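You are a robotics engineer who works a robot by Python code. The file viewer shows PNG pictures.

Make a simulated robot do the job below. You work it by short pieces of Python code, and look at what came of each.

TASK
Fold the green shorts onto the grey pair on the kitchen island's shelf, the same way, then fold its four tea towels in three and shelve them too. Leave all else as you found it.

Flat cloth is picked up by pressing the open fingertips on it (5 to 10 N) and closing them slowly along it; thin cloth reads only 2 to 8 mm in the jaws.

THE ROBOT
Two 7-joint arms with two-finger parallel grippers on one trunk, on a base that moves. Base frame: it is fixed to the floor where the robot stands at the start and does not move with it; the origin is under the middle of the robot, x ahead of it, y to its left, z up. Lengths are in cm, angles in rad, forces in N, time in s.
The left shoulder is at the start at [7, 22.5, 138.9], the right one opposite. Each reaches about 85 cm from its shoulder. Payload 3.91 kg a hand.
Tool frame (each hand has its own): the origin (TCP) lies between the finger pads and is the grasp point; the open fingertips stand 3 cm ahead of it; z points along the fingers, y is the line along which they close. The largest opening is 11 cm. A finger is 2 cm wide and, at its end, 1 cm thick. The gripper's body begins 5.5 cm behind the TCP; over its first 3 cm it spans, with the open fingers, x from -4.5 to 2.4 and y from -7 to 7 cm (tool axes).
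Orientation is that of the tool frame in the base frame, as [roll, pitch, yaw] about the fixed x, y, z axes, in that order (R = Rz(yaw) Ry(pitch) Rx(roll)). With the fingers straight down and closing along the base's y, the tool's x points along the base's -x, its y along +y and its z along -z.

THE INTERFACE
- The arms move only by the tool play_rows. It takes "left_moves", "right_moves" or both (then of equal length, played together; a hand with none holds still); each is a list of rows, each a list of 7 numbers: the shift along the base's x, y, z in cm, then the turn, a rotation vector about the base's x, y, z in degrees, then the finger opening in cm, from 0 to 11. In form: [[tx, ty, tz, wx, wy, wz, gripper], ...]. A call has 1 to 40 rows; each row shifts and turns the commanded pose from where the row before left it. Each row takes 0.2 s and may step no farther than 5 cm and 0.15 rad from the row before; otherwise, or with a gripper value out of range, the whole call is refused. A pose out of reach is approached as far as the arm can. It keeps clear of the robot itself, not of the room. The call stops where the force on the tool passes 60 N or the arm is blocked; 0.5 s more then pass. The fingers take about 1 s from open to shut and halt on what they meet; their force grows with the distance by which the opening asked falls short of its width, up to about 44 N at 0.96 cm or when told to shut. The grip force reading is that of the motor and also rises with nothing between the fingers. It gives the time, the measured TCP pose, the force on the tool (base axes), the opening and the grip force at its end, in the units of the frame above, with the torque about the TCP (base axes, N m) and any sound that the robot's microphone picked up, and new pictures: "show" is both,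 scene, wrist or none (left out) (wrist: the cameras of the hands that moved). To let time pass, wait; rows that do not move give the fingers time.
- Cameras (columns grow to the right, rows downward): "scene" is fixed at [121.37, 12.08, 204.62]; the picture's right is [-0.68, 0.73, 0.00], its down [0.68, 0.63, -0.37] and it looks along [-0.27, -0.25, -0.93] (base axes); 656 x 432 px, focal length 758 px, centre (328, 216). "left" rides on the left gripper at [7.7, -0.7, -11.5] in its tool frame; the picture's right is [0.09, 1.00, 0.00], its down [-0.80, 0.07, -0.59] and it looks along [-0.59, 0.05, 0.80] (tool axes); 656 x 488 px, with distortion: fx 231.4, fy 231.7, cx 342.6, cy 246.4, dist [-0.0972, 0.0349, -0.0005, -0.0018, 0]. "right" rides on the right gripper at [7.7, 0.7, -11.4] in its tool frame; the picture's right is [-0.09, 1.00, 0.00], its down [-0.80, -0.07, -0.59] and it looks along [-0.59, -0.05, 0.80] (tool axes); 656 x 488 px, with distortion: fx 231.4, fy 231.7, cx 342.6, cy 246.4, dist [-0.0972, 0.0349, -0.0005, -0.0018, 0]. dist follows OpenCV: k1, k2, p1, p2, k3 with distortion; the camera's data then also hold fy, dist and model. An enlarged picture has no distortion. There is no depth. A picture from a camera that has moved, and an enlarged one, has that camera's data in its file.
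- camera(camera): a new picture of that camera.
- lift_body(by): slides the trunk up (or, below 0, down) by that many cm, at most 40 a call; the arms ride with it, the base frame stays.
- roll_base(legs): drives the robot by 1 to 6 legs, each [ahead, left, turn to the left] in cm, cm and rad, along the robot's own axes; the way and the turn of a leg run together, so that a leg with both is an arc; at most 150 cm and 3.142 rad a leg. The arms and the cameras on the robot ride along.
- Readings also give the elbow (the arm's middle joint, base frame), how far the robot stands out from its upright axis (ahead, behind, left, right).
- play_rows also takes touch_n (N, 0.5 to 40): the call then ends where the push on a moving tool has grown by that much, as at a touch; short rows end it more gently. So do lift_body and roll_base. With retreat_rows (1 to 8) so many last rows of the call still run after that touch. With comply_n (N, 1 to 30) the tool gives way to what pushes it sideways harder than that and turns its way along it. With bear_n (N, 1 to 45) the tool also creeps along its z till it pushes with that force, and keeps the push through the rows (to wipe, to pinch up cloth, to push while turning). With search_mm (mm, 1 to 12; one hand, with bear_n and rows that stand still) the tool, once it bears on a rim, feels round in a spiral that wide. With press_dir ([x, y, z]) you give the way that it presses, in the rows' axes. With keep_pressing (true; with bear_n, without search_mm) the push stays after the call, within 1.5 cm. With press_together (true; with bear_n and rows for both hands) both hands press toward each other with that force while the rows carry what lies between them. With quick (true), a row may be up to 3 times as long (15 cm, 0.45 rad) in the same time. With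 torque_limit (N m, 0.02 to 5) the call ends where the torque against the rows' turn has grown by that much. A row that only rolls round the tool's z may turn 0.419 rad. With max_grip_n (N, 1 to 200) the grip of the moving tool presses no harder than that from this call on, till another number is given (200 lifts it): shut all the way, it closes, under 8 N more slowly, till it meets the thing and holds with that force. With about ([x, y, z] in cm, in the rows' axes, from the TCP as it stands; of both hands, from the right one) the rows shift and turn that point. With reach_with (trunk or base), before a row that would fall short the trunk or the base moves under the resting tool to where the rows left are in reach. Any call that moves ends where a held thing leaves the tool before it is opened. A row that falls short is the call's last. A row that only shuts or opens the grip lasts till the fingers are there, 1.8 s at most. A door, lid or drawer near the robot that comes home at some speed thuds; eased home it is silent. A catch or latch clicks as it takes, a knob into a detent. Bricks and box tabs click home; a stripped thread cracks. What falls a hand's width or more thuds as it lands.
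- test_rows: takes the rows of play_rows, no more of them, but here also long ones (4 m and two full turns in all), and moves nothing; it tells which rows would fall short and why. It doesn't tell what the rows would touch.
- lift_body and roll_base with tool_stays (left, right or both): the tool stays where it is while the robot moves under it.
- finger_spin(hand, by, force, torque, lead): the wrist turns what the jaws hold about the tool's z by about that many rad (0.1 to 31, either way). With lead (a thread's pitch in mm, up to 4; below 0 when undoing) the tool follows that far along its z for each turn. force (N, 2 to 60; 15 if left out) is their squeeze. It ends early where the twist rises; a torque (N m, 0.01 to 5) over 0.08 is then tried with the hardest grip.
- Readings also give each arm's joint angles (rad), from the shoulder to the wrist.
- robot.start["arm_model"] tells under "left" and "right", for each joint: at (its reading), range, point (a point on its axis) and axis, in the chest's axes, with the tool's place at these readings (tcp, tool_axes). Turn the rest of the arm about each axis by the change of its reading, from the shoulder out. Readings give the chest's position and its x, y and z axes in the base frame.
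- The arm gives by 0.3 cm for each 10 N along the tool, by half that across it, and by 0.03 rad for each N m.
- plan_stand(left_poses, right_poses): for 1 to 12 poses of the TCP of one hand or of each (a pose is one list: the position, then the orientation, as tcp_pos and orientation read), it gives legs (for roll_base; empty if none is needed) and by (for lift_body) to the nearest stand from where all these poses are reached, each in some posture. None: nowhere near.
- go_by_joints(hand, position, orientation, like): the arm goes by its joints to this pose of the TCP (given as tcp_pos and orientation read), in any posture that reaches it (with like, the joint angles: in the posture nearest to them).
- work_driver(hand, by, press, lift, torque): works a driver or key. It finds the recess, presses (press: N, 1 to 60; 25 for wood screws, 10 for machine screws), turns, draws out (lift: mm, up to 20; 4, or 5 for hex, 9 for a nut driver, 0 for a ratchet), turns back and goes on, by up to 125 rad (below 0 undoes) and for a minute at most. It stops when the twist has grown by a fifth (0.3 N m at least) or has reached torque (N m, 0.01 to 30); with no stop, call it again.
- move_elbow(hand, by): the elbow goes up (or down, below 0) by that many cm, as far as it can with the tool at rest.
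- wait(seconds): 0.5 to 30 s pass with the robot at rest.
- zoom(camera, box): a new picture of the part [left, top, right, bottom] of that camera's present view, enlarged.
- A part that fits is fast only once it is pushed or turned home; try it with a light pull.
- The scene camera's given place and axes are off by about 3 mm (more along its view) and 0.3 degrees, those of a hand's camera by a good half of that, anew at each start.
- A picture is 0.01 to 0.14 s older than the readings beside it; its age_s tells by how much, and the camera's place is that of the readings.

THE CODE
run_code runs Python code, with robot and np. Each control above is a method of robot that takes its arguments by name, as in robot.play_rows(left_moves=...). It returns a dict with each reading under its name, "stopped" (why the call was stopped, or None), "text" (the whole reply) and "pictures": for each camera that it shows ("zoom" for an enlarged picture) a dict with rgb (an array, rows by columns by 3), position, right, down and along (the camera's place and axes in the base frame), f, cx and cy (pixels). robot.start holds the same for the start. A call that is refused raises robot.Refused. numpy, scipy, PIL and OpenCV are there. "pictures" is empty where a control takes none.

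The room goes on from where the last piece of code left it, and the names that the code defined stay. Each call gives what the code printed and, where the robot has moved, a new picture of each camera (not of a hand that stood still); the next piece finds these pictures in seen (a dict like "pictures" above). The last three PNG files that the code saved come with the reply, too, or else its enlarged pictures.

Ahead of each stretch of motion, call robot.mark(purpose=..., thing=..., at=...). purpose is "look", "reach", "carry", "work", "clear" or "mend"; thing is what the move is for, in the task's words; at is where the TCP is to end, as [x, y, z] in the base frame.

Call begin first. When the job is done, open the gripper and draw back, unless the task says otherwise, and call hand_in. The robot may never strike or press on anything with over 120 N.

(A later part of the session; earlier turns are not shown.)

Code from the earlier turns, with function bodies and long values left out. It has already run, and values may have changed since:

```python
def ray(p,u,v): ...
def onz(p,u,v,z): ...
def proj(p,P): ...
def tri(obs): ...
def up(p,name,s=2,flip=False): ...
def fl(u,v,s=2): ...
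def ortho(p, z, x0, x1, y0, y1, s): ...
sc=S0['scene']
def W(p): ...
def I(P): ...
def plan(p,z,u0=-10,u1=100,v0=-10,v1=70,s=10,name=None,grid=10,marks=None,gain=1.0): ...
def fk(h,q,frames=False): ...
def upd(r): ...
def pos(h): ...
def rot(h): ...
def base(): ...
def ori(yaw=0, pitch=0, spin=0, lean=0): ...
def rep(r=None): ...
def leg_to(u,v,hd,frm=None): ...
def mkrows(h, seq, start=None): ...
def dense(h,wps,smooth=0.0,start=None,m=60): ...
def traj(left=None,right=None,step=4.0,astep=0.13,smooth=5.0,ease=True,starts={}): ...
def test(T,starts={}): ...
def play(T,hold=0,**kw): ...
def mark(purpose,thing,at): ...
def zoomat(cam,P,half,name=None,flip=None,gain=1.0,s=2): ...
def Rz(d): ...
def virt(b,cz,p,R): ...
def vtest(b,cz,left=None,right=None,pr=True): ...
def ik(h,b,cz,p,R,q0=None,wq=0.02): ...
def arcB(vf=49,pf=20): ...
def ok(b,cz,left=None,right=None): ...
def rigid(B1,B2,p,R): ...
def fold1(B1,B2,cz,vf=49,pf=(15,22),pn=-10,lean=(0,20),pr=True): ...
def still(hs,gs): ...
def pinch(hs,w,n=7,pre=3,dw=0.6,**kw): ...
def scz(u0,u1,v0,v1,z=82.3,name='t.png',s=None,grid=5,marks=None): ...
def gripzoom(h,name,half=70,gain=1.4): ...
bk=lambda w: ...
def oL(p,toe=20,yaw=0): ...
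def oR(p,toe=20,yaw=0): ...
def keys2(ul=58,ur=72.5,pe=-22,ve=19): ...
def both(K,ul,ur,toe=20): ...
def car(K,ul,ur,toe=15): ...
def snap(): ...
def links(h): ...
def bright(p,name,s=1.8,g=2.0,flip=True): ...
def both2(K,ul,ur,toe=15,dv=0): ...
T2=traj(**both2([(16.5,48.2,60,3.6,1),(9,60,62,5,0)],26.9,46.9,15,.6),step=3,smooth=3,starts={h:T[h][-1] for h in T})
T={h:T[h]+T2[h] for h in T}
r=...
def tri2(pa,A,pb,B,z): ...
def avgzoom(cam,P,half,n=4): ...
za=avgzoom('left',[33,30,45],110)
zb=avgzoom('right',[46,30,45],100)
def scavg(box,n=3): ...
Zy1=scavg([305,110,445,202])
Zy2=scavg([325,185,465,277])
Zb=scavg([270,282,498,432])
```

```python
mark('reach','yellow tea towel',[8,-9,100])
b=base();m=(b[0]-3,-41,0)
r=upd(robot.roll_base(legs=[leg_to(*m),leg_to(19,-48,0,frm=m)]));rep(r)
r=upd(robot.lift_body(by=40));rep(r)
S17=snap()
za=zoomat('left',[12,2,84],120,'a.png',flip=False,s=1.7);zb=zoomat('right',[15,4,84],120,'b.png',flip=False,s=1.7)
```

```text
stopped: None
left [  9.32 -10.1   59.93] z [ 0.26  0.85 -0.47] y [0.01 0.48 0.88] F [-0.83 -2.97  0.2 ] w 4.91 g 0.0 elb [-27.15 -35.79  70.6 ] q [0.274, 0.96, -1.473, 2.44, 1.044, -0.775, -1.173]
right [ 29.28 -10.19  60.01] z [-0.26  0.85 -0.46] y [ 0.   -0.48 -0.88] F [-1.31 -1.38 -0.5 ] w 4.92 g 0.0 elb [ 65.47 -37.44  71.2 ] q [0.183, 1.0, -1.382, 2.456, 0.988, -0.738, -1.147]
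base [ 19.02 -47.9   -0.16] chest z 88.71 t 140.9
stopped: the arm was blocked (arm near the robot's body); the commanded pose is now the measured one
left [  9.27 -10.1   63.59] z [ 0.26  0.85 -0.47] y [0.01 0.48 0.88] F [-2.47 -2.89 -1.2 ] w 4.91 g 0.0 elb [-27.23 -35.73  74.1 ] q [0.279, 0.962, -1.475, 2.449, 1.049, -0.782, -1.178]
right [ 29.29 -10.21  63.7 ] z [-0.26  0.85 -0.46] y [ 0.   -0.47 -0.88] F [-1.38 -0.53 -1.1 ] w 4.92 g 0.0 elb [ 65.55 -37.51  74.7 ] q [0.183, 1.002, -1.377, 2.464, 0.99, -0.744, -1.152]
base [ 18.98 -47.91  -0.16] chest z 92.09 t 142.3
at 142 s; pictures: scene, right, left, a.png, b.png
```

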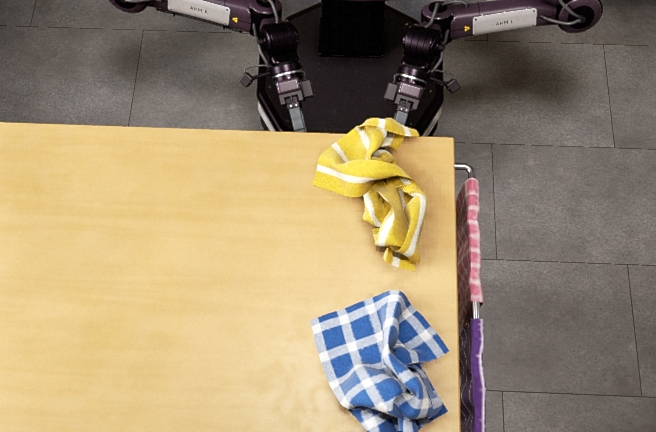

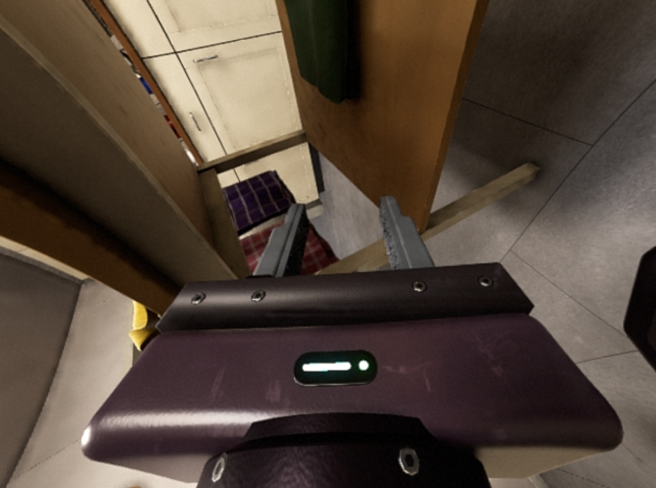

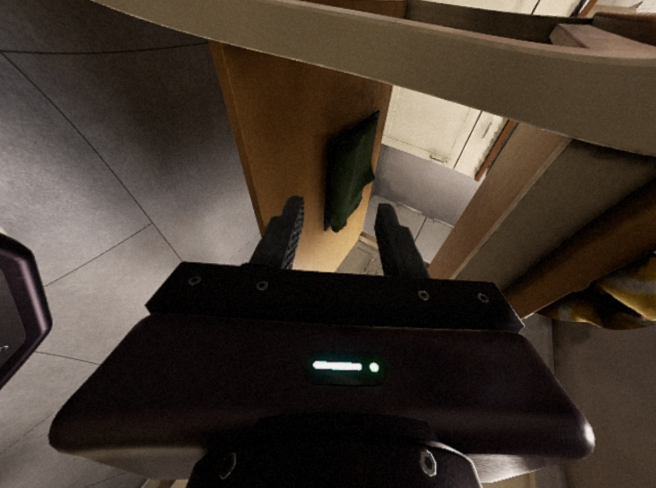

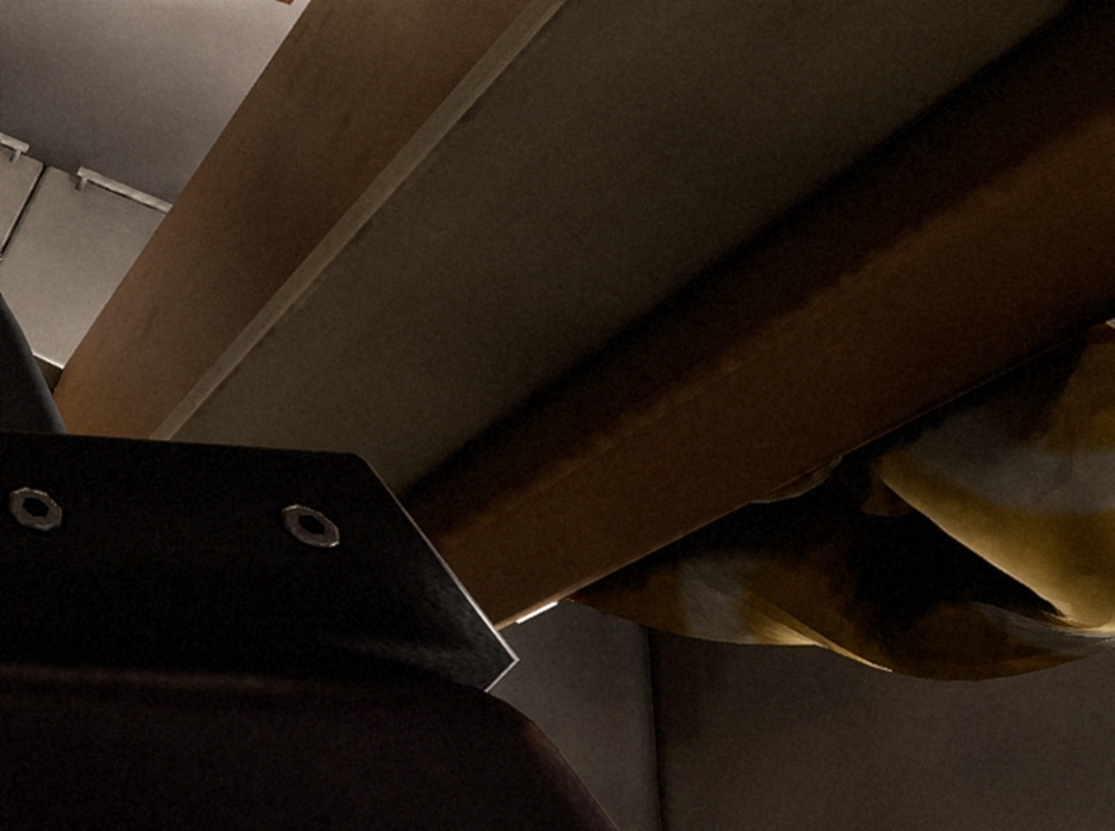

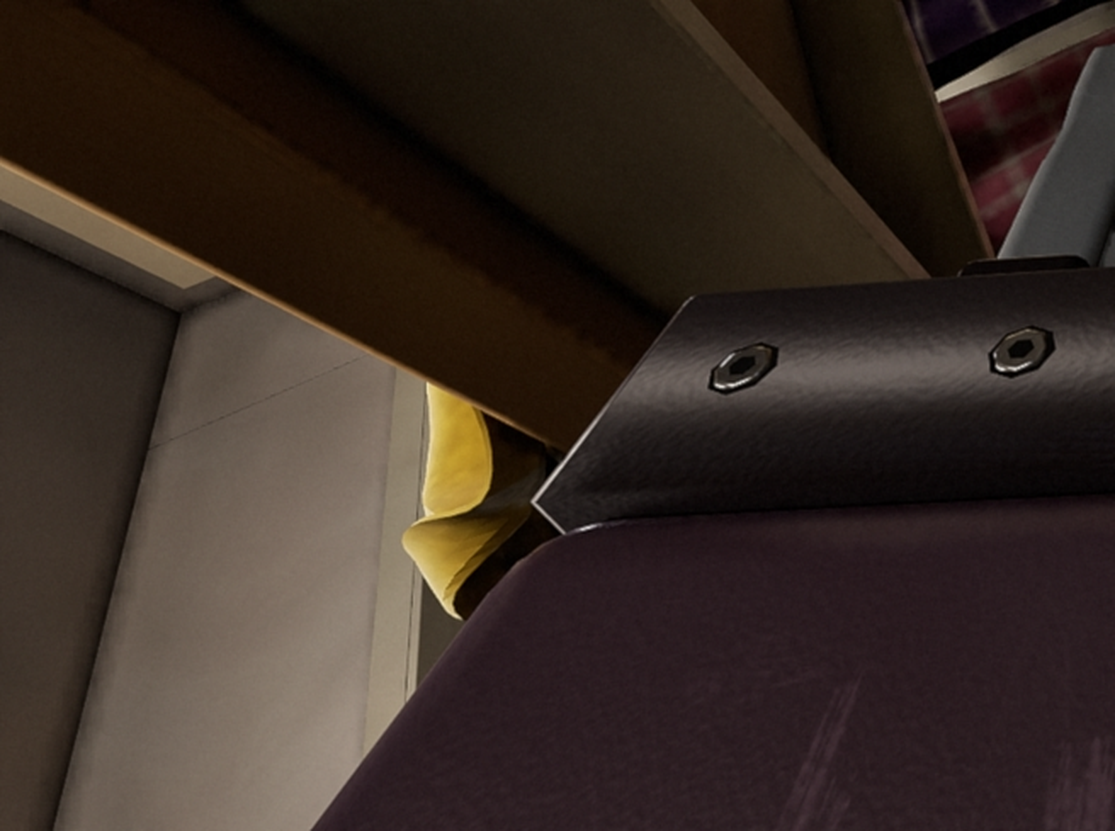

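```python
T=traj(left=[([5,-11,64],oL(35,10),5)],right=[([33,-10.5,64],ori(0,28,-30),5)],step=4);r=test(T)
if 'every' in r['text']:
    r=play(T);rep(r)
    r=upd(robot.lift_body(by=37));rep(r)
    S18=snap()
```

```text
TEST left hand would fall short: row 5, 6, 7, 8, 9, 10 (row 5: joint 4 at its end (1 is at the shoulder); short by 0.5 cm and 0.052 rad; another posture of the arm reaches the last pose; with reach_with the robot looks for a place from which the rows are in reach)
right hand would fall short: row 2, 3, 4, 5, 6, 7, 8, 9, 10, 11 (row 2: the arm would meet the robot's body; short by 0.2 cm and 0.052 rad; another posture of the arm reaches the last pose; with reach_with the robot looks for a place from which the rows are in reach)
at 142 s; pictures: scene
```

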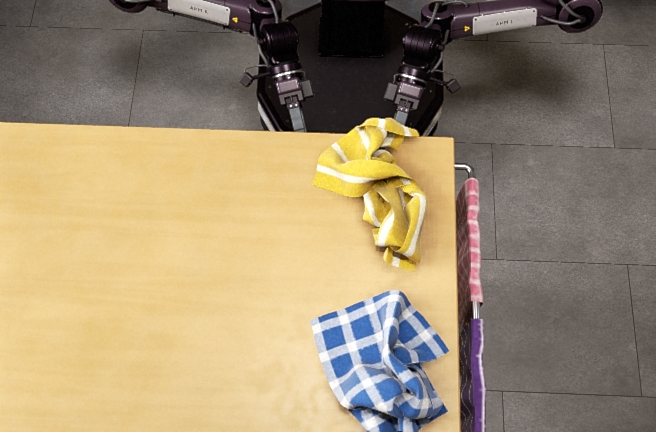

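```python
r=upd(robot.lift_body(by=11,tool_stays='both'));rep(r)
if not r['stopped']:
    r=upd(robot.lift_body(by=35));rep(r)
S18=snap()
```

```text
stopped: None
left [  9.31 -10.11  63.4 ] z [ 0.26  0.85 -0.47] y [0.01 0.48 0.88] F [-1.29 -2.58 -1.  ] w 4.91 g 0.0 elb [-25.62 -36.31  83.1 ] q [0.229, 0.883, -1.531, 2.108, 0.958, -0.564, -0.955]
right [ 29.29 -10.24  63.56] z [-0.26  0.85 -0.46] y [ 0.   -0.48 -0.88] F [-0.45 -0.53 -1.  ] w 4.92 g 0.0 elb [ 63.81 -38.    83.5 ] q [0.141, 0.911, -1.438, 2.124, 0.92, -0.522, -0.96]
base [ 18.99 -47.91  -0.16] chest z 103.15 t 144.5
stopped: None
left [  9.25 -10.07  98.46] z [ 0.26  0.85 -0.47] y [0.01 0.48 0.88] F [-1.73 -2.34  0.4 ] w 4.91 g 0.0 elb [-25.62 -36.31 118.2 ] q [0.232, 0.887, -1.534, 2.112, 0.962, -0.565, -0.955]
right [ 29.31 -10.16  98.53] z [-0.26  0.85 -0.46] y [ 0.   -0.48 -0.88] F [-0.82 -0.35 -1.6 ] w 4.92 g 0.1 elb [ 63.81 -38.   118.4 ] q [0.143, 0.911, -1.438, 2.124, 0.922, -0.522, -0.96]
base [ 18.99 -47.91  -0.16] chest z 138.12 t 149.2
at 149 s; pictures: scene, right, left
```

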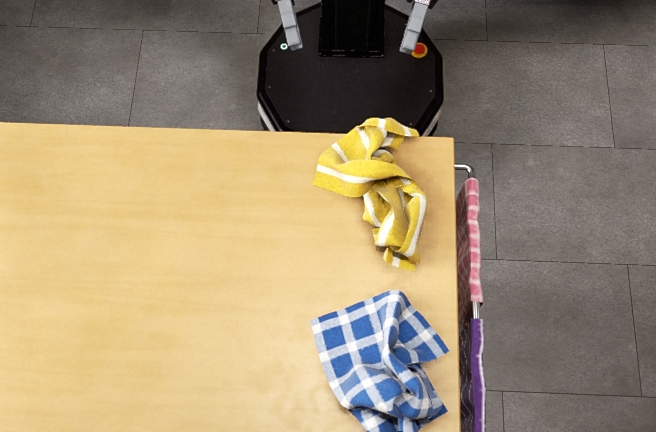

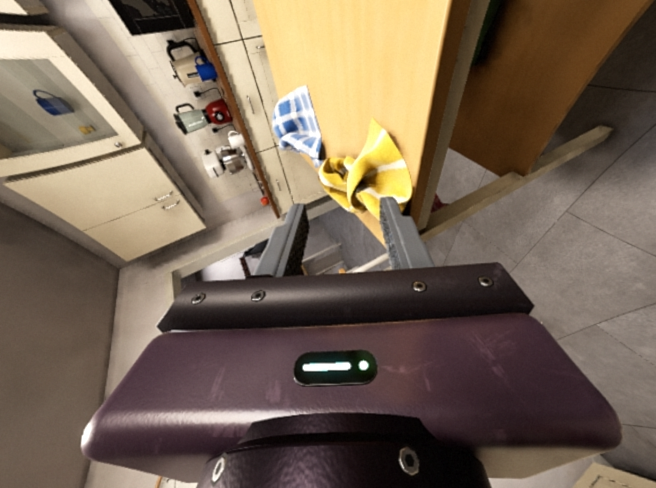

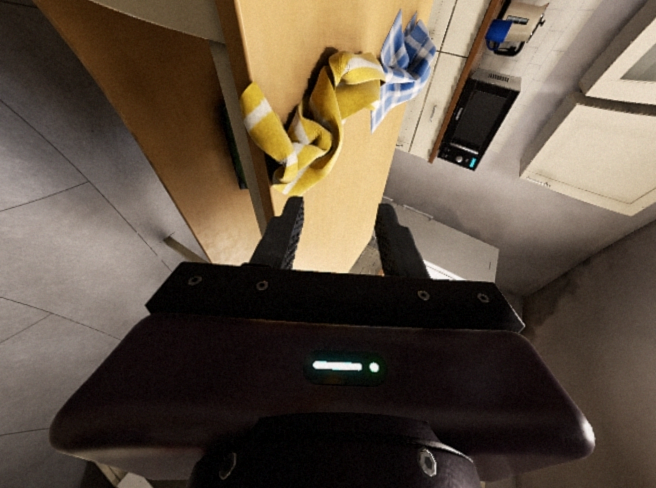

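```python
za=zoomat('left',[11,1,84],75);zb=zoomat('right',[18,4,84],70)
def rots(p,name,k,s=1.8,g=1.2): up({'rgb':np.ascontiguousarray(np.rot90((255*(p['rgb']/255.)**(1/g)).astype(np.uint8),k))},name,s)
up(za,'a.png',1.8);up(zb,'b.png',1.8)
```

```text
at 149 s; pictures: a.png, b.png
```

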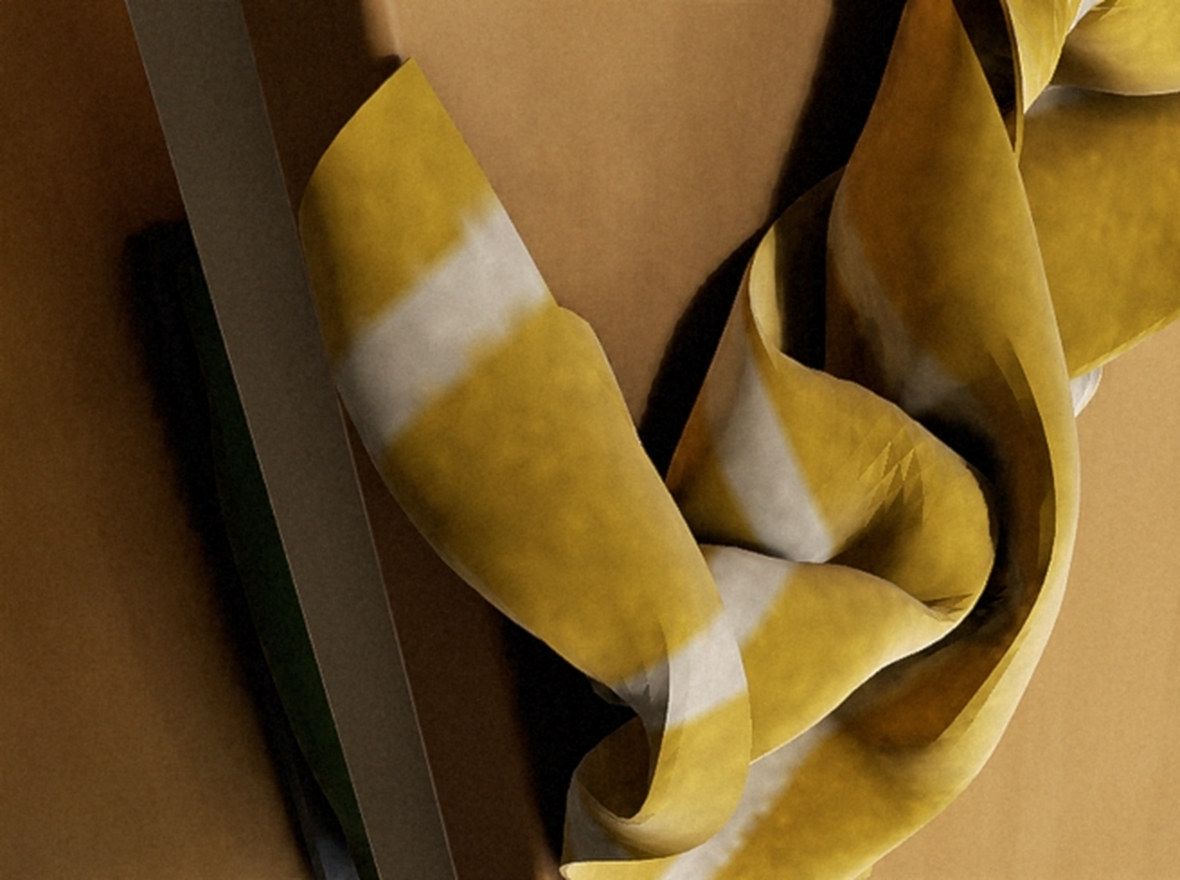

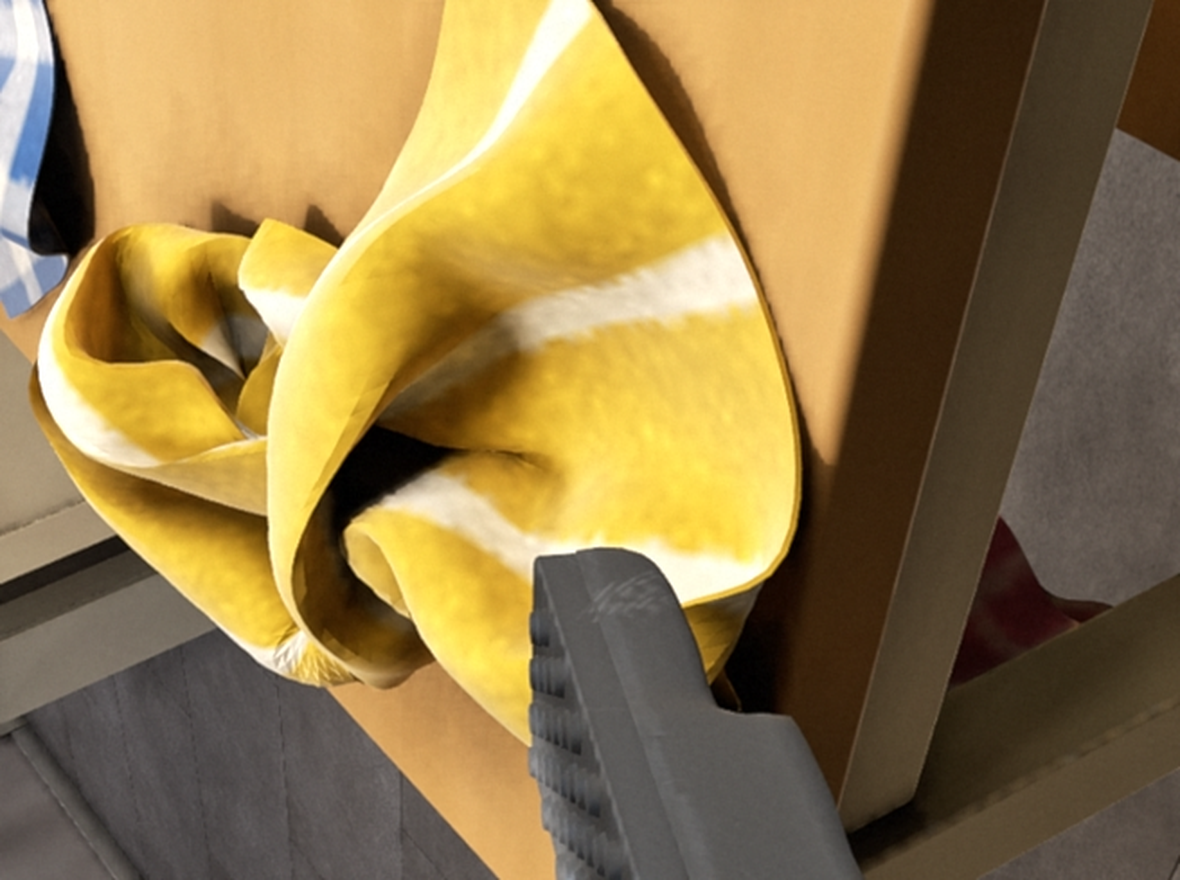

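```python
for n,a,b in [('tip',(411,58),(1073,247)),('s1a',(493,200),(997,247)),('s1b',(550,300),(942,243)),('s2a',(718,610),(745,182)),('s2b',(745,690),(685,158)),('side',(315,165),(1040,187)),('s1 near',(338,368),(955,162)),('lowfold',(562,307),(865,372))]:
    X,e=tri([(za,a[0]/1.8,a[1]/1.8),(Zy1,b[0]/2,b[1]/2)]);print(n,I(X),e)
plan(Zy1,82.5,0,30,-6,16,40,name='t.png',grid=2)
```

```text
tip [ 6.17  0.13 82.31] [0.06, 0.06]
s1a [ 7.71  0.52 82.93] [0.05, 0.05]
s1b [ 8.85  0.75 83.48] [0.02, 0.02]
s2a [12.76  0.9  85.87] [0.06, 0.06]
s2b [13.9   0.74 86.4 ] [0.09, 0.09]
side [ 6.92 -1.42 81.94] [0.1, 0.1]
s1 near [ 8.84 -1.94 82.15] [0.39, 0.39]
lowfold [10.06  2.73 81.73] [0.14, 0.14]
at 149 s; pictures: t.png
```

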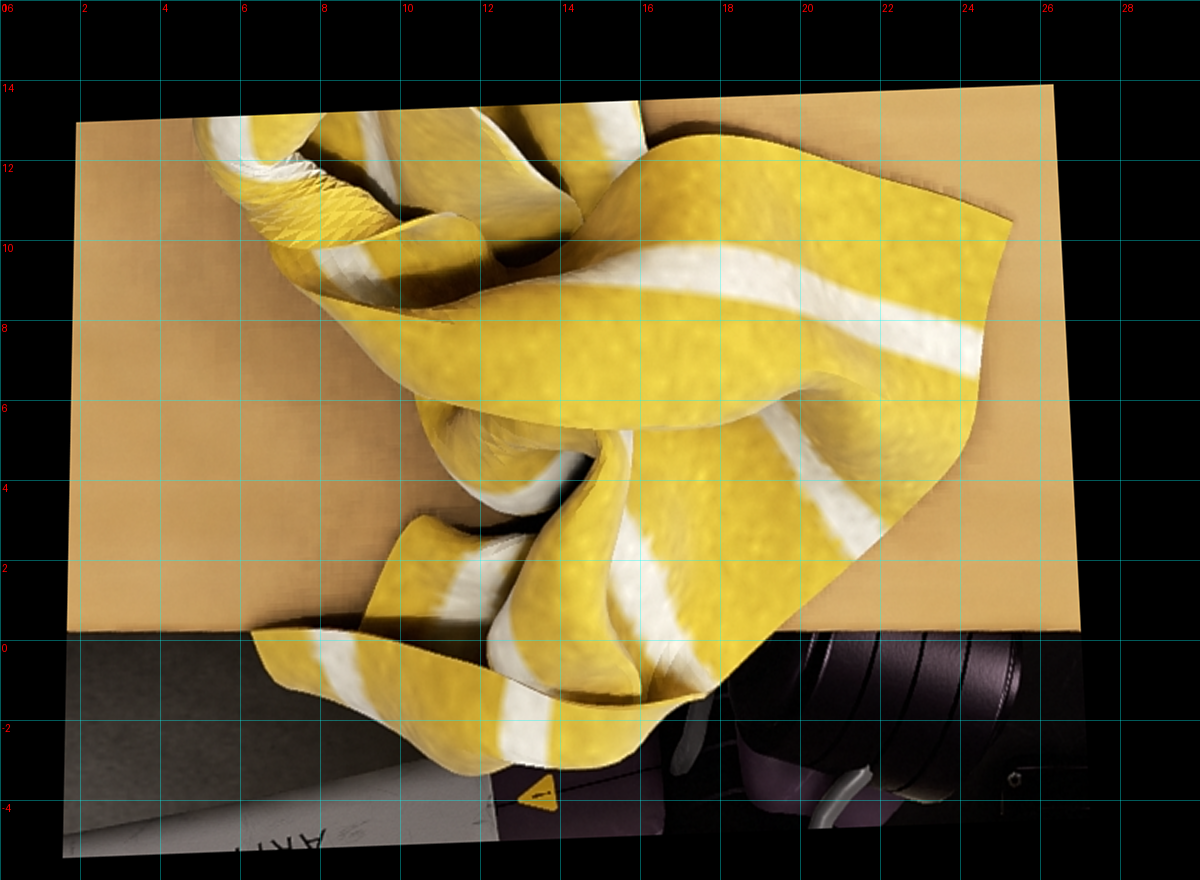

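```python
def tcp_for(tip,R): return np.array(tip,float)-3*R[:,2]
RL=oL(20,0);RR_=ori(162,0)
PL=tcp_for([8.2,-0.8,81.9],RL);PR=np.array([23.5,9.2,85.7]);print(PL)
T=traj(left=[(PL+[0,-1,8],RL,5),(PL+[0,0,3],RL,5)],right=[(PR+[1,-2,10],RR_,3.8),(PR+[0,0,2.3],RR_,3.8)],step=4,smooth=4);r=test(T)
if 'every' in r['text']:
    mark('reach','yellow tea towel: two corners',PR)
    r=play(T);rep(r)
    gripzoom('left','a.png',100);gripzoom('right','b.png',100)
```

```text
[ 8.2  -1.83 84.72]
TEST every row is in reach
stopped: None
left [ 8.15 -1.86 87.74] z [-0.    0.34 -0.94] y [0.   0.94 0.34] F [-0.18 -1.29  1.1 ] w 4.91 g 0.1 elb [-15.3  -34.08 111.3 ] q [0.201, 0.44, -0.707, 1.644, -0.599, -1.171, -0.223]
right [23.43  9.37 87.94] z [-0. -0. -1.] y [ 0.95 -0.31 -0.  ] F [-0.77  0.79 -0.1 ] w 3.72 g 0.1 elb [ 36.35 -14.41 125.2 ] q [1.108, -0.101, -1.431, 0.353, -1.18, -0.316, -0.899]
base [ 18.99 -47.91  -0.16] chest z 138.15 t 152.7
at 153 s; pictures: scene, right, left, a.png, b.png
```

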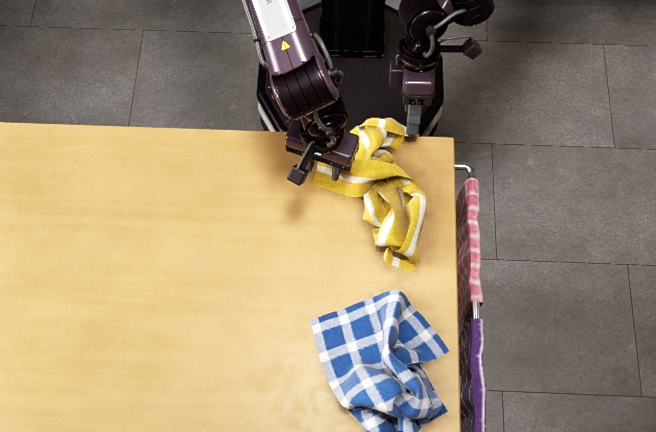

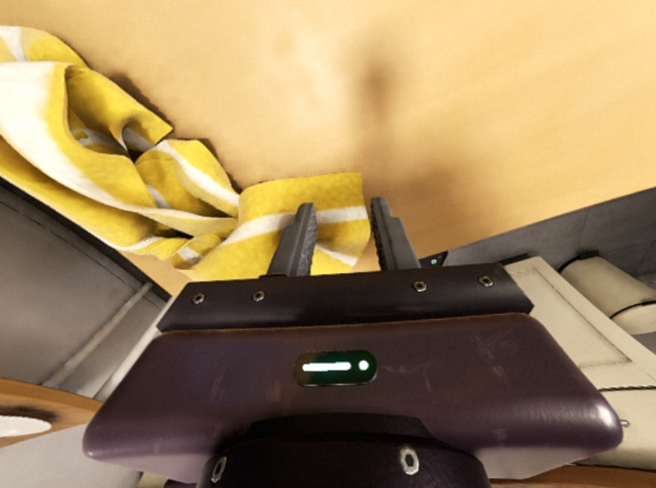

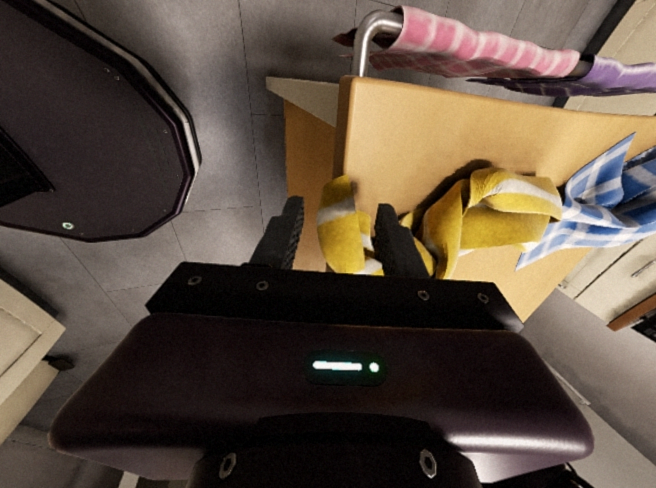

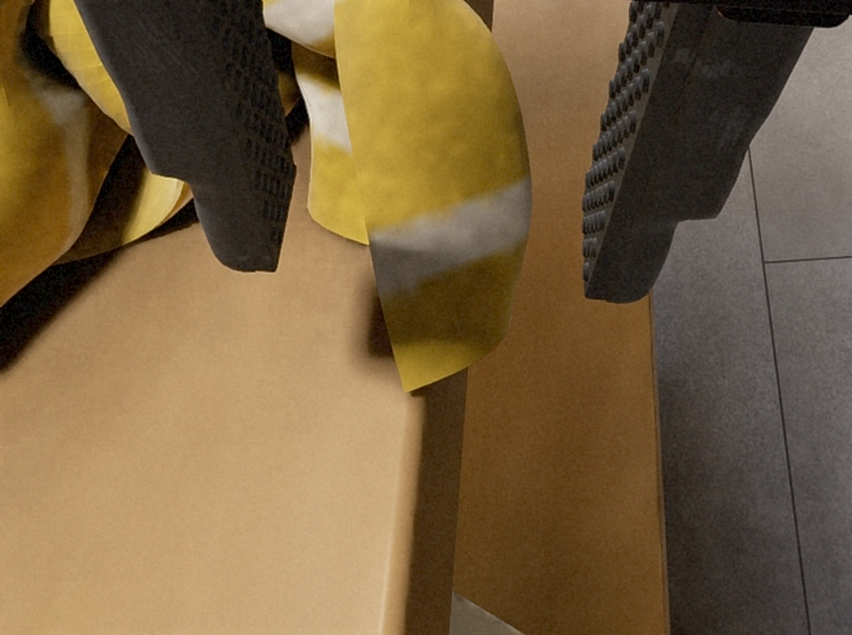

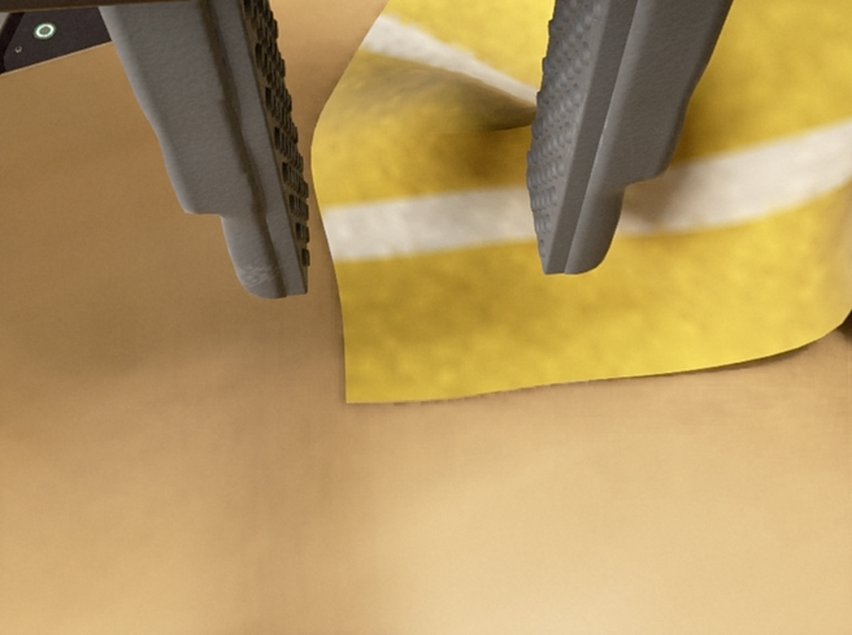

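```python
T=traj(left=[(PL,RL,5)],right=[([23.5,9.2,85.5],RR_,3.8)],step=2);r=test(T)
if 'every' in r['text']:
    T['left']+= [(PL+[0,0,.01*i],RL,g) for i,g in enumerate((3.5,2,0,0))];T['right']+=[T['right'][-1]]*4
    r=play(T);rep(r)
    r=pinch(['right'],3.8,n=6,pre=3,dw=0.6);rep(r)
    gripzoom('left','a.png',70);gripzoom('right','b.png',70)
```

```text
TEST every row is in reach
stopped: None
left [ 8.21 -1.79 84.73] z [ 0.    0.34 -0.94] y [-0.    0.94  0.34] F [-0.73 -0.7   1.1 ] w 0.28 g 11.3 elb [-15.43 -33.31 111.6 ] q [0.236, 0.45, -0.798, 1.553, -0.501, -1.093, -0.248]
right [23.39  9.28 85.45] z [-0. -0. -1.] y [ 0.95 -0.31 -0.  ] F [-0.74 -0.55 -0.9 ] w 3.72 g 0.1 elb [ 34.16 -15.43 124.3 ] q [1.045, -0.18, -1.126, 0.138, -1.047, -0.543, -1.208]
base [ 18.99 -47.91  -0.16] chest z 138.17 t 160.0
stopped: None
left [ 8.19 -1.82 84.75] z [ 0.    0.34 -0.94] y [-0.    0.94  0.34] F [ 0.19 -0.55  0.3 ] w 0.28 g 11.6 elb [-15.43 -33.31 111.6 ] q [0.236, 0.449, -0.798, 1.552, -0.501, -1.093, -0.248]
right [23.28  9.36 85.14] z [-0.01  0.   -1.  ] y [ 0.95 -0.31 -0.01] F [-1.2  -0.02  6.  ] w 0.19 g 44.2 elb [ 33.74 -15.47 124.4 ] q [1.044, -0.195, -1.068, 0.094, -1.004, -0.571, -1.278]
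base [ 18.98 -47.91  -0.16] chest z 138.17 t 172.8
at 173 s; pictures: scene, right, left, a.png, b.png
```

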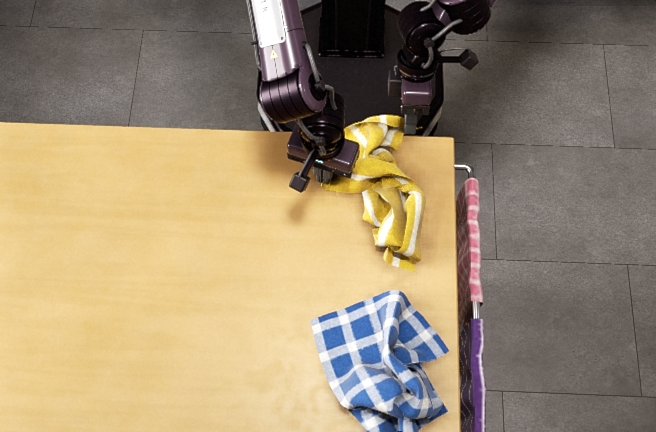

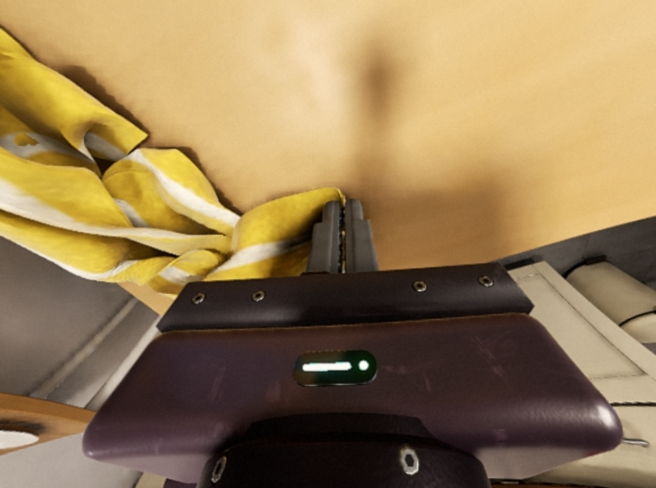

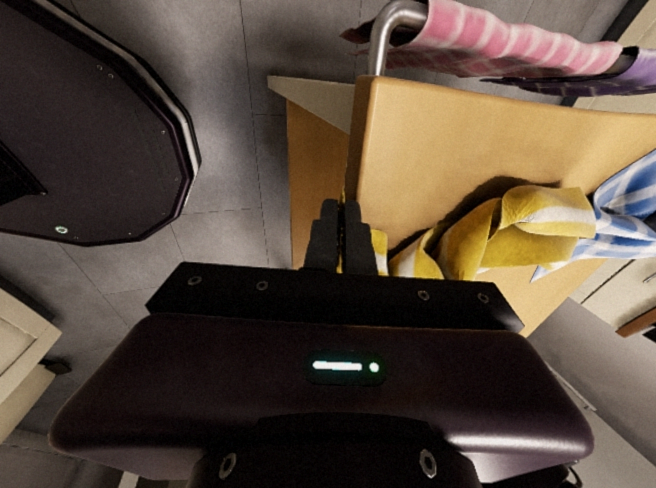

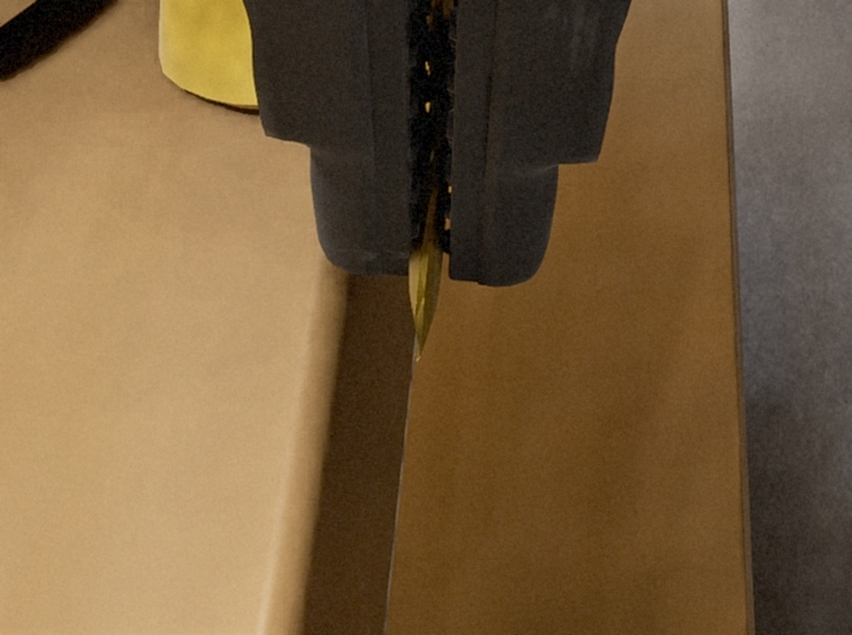

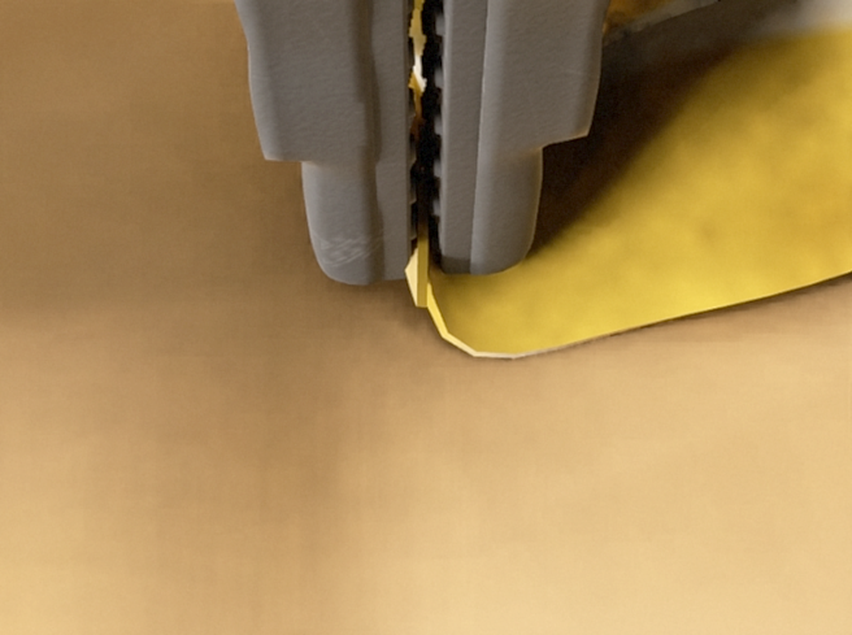

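```python
for p,toe in [(5,5),(15,10),(25,10)]:
    T=traj(left=[([8,0,97],oL(20,5)),([8,2,115],oL(p+5,toe)),([8-np.sin(np.radians(toe))*3,3,131],oL(p,toe))],right=[([27,6,97],ori(125,8,0,0)),([32,3,115],oR(p+5,toe)),([33+np.sin(np.radians(toe))*3,3,131],oR(p,toe))],step=3.5,smooth=6);r=test(T)
    if 'every' in r['text']: break
print(p,toe,ori(125,8)[:,2])
```

```text
TEST every row is in reach
5 5 [-0.11 -0.08 -0.99]
at 173 s; pictures: scene
```

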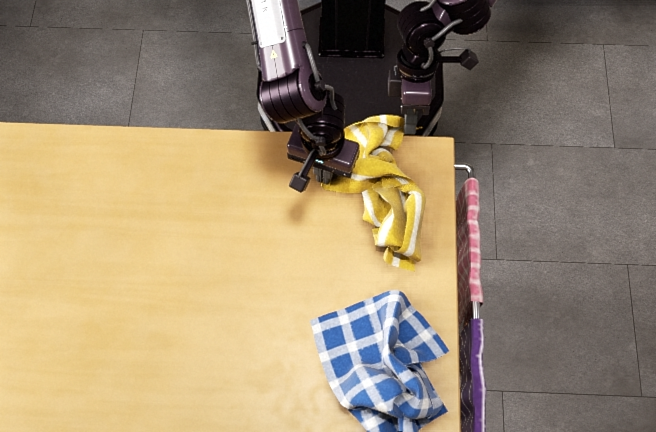

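```python
T=traj(left=[([8,1,97],oL(15,5)),([8,4,115],oL(8,5)),([7.8,5,131],oL(5,5))],right=[([27,7,97],oR(5,0)@Rz(-35)),([31.5,5,115],oR(8,5)),([32.8,5,131],oR(5,5))],step=3.5,smooth=6);r=test(T)
if 'every' in r['text']:
    mark('carry','yellow tea towel: lift to spread it',[32.8,5,131])
    r=play(T,hold=3);rep(r)
```

```text
TEST every row is in reach
stopped: None
left [  7.88   4.96 130.98] z [ 0.09  0.09 -0.99] y [0.   1.   0.09] F [-0.77 -0.13 -0.1 ] w 0.28 g 11.2 elb [-13.94 -20.64 157.6 ] q [2.368, 0.407, -2.107, 1.573, -1.258, 0.675, 1.119]
right [ 33.08   4.67 130.83] z [-0.09  0.08 -0.99] y [ 0.   -1.   -0.08] F [-1.26  0.68 -0.3 ] w 0.19 g 44.0 elb [ 54.99 -19.68 154.3 ] q [2.246, 0.534, -1.929, 1.562, -1.459, 0.548, 0.979]
base [ 18.99 -47.91  -0.16] chest z 138.1 t 179.4
at 179 s; pictures: scene, right, left
```

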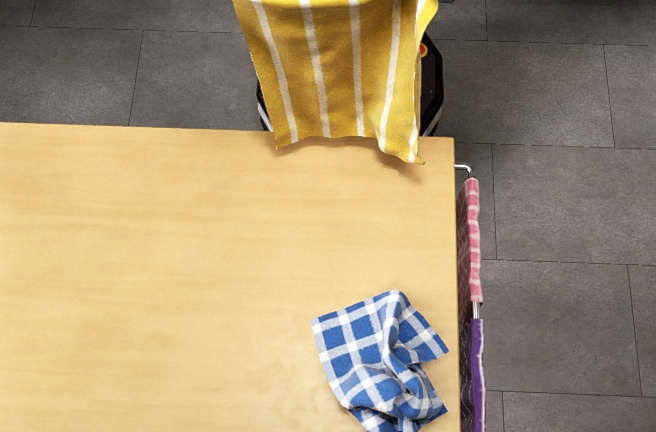

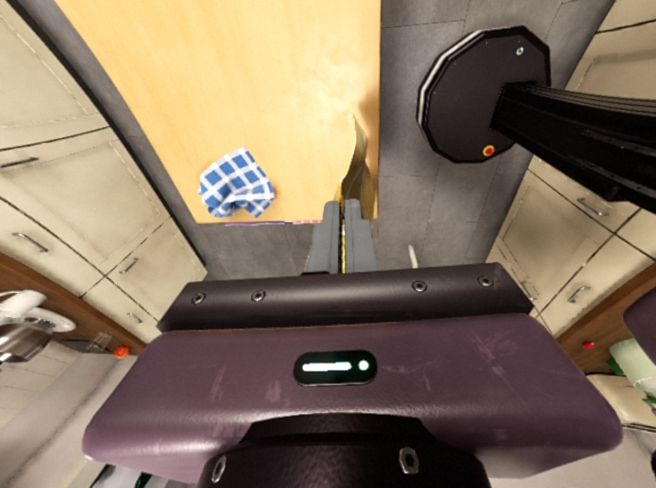

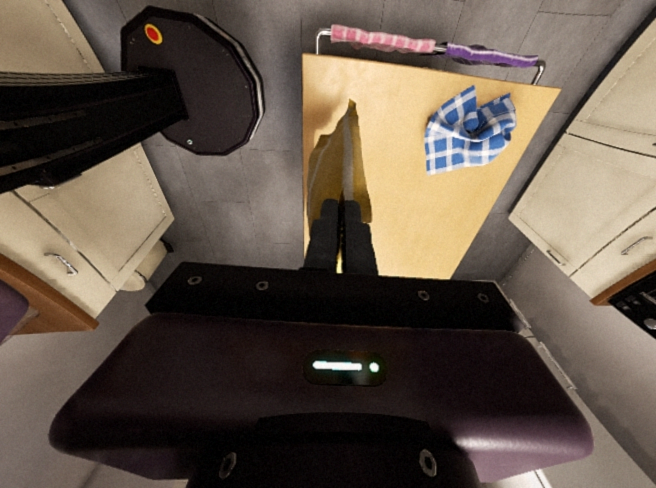

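```python
S19=snap()
X,e=tri([(sc,424,162),(S19['left'],352,100)]);print('BL',I(X),e)
X,e=tri([(sc,276,149),(S19['right'],355,116)]);print('BR',I(X),e)
up(scavg([215,0,475,171]),'a.png',1.8)
plan(S19['left'],0,-130,120,-130,110,4,name='b.png',grid=20)
plan(S19['right'],0,-130,160,-130,110,4,name='c.png',grid=20)
```

```text
BL [ 6.39  9.91 91.63] [0.22, 0.22]
BR [31.06  5.76 87.13] [0.63, 0.63]
at 182 s; pictures: a.png, b.png, c.png
```

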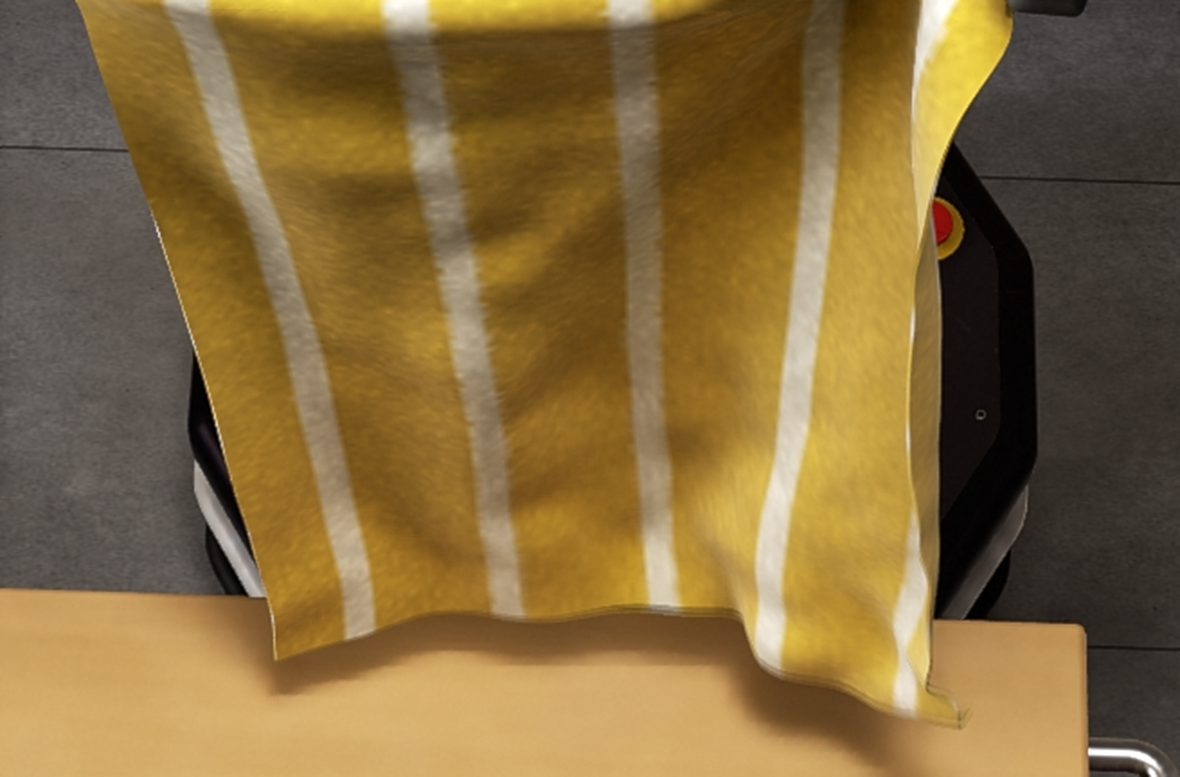

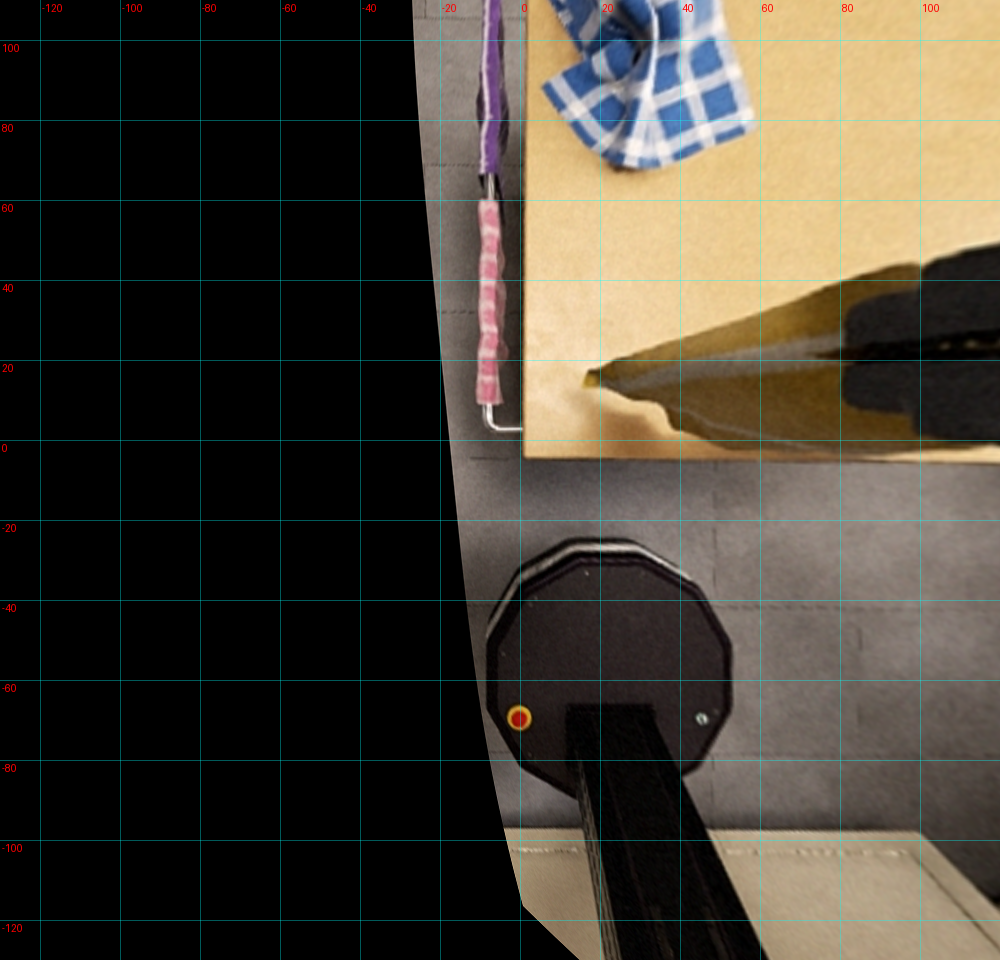

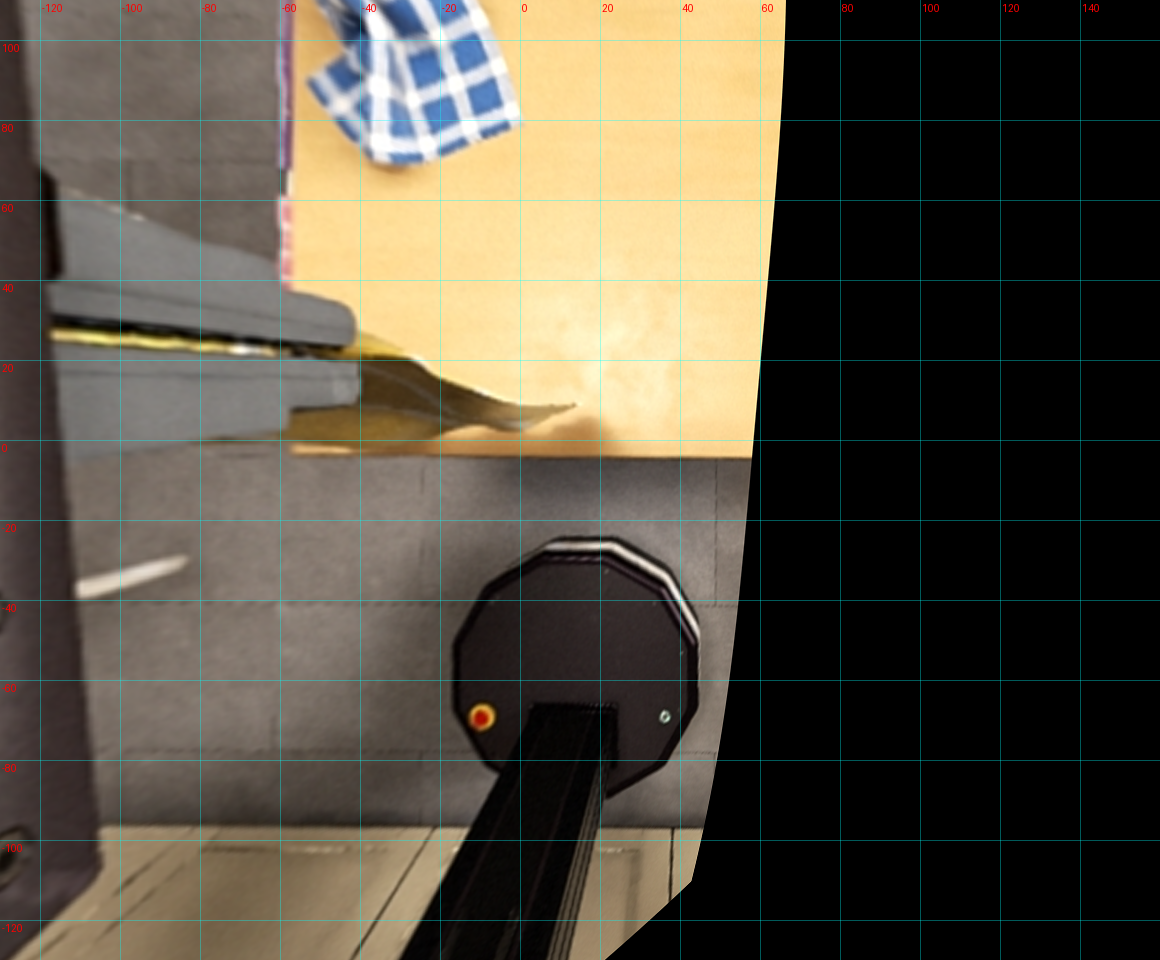

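```python
mark('work','yellow tea towel: lay it flat',[34,-3,103.5])
r=upd(robot.roll_base(legs=[leg_to(46,-33.5,0)]));rep(r)
UL,UR=33.7,58.8
K=[(37,129,18,0),(36,124,16,0),(28,116,14,0),(15,106,10,0),(1,102.5,0,0)]
T=traj(**both(K,UL,UR,6),step=3.5,smooth=6);r=test(T)
if 'every' in r['text']:
    r=play(T);rep(r)
    scz(22,72,-8,48)
```

```text
stopped: None
left [ 34.73  19.46 130.93] z [ 0.09  0.09 -0.99] y [-0.    1.    0.09] F [ 0.09 -0.21  0.2 ] w 0.28 g 11.2 elb [ 12.88  -6.33 157.6 ] q [2.368, 0.407, -2.107, 1.573, -1.258, 0.675, 1.119]
right [ 59.93  19.29 130.76] z [-0.09  0.08 -0.99] y [ 0.01 -1.   -0.08] F [-2.06 -0.87 -1.4 ] w 0.19 g 43.8 elb [ 81.79  -5.09 154.3 ] q [2.244, 0.536, -1.929, 1.562, -1.459, 0.548, 0.981]
base [ 45.31 -33.66   0.18] chest z 138.1 t 185.0
TEST every row is in reach
stopped: None
left [ 33.6    1.   102.59] z [ 0.1  -0.   -0.99] y [-0.  1. -0.] F [ 0.89 -0.5   0.9 ] w 0.28 g 11.3 elb [  5.63  -2.64 142.2 ] q [1.784, 0.674, -2.168, 2.189, -0.99, -0.106, 1.421]
right [ 58.7    0.88 102.49] z [-0.1   0.   -0.99] y [ 0.01 -1.   -0.01] F [-1.08  1.05 -0.5 ] w 0.19 g 44.1 elb [ 86.96  -3.19 141.3 ] q [1.752, 0.733, -2.14, 2.204, -1.025, -0.136, 1.384]
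base [ 45.3  -33.67   0.18] chest z 138.11 t 190.2
at 190 s; pictures: scene, right, left, t.png
```

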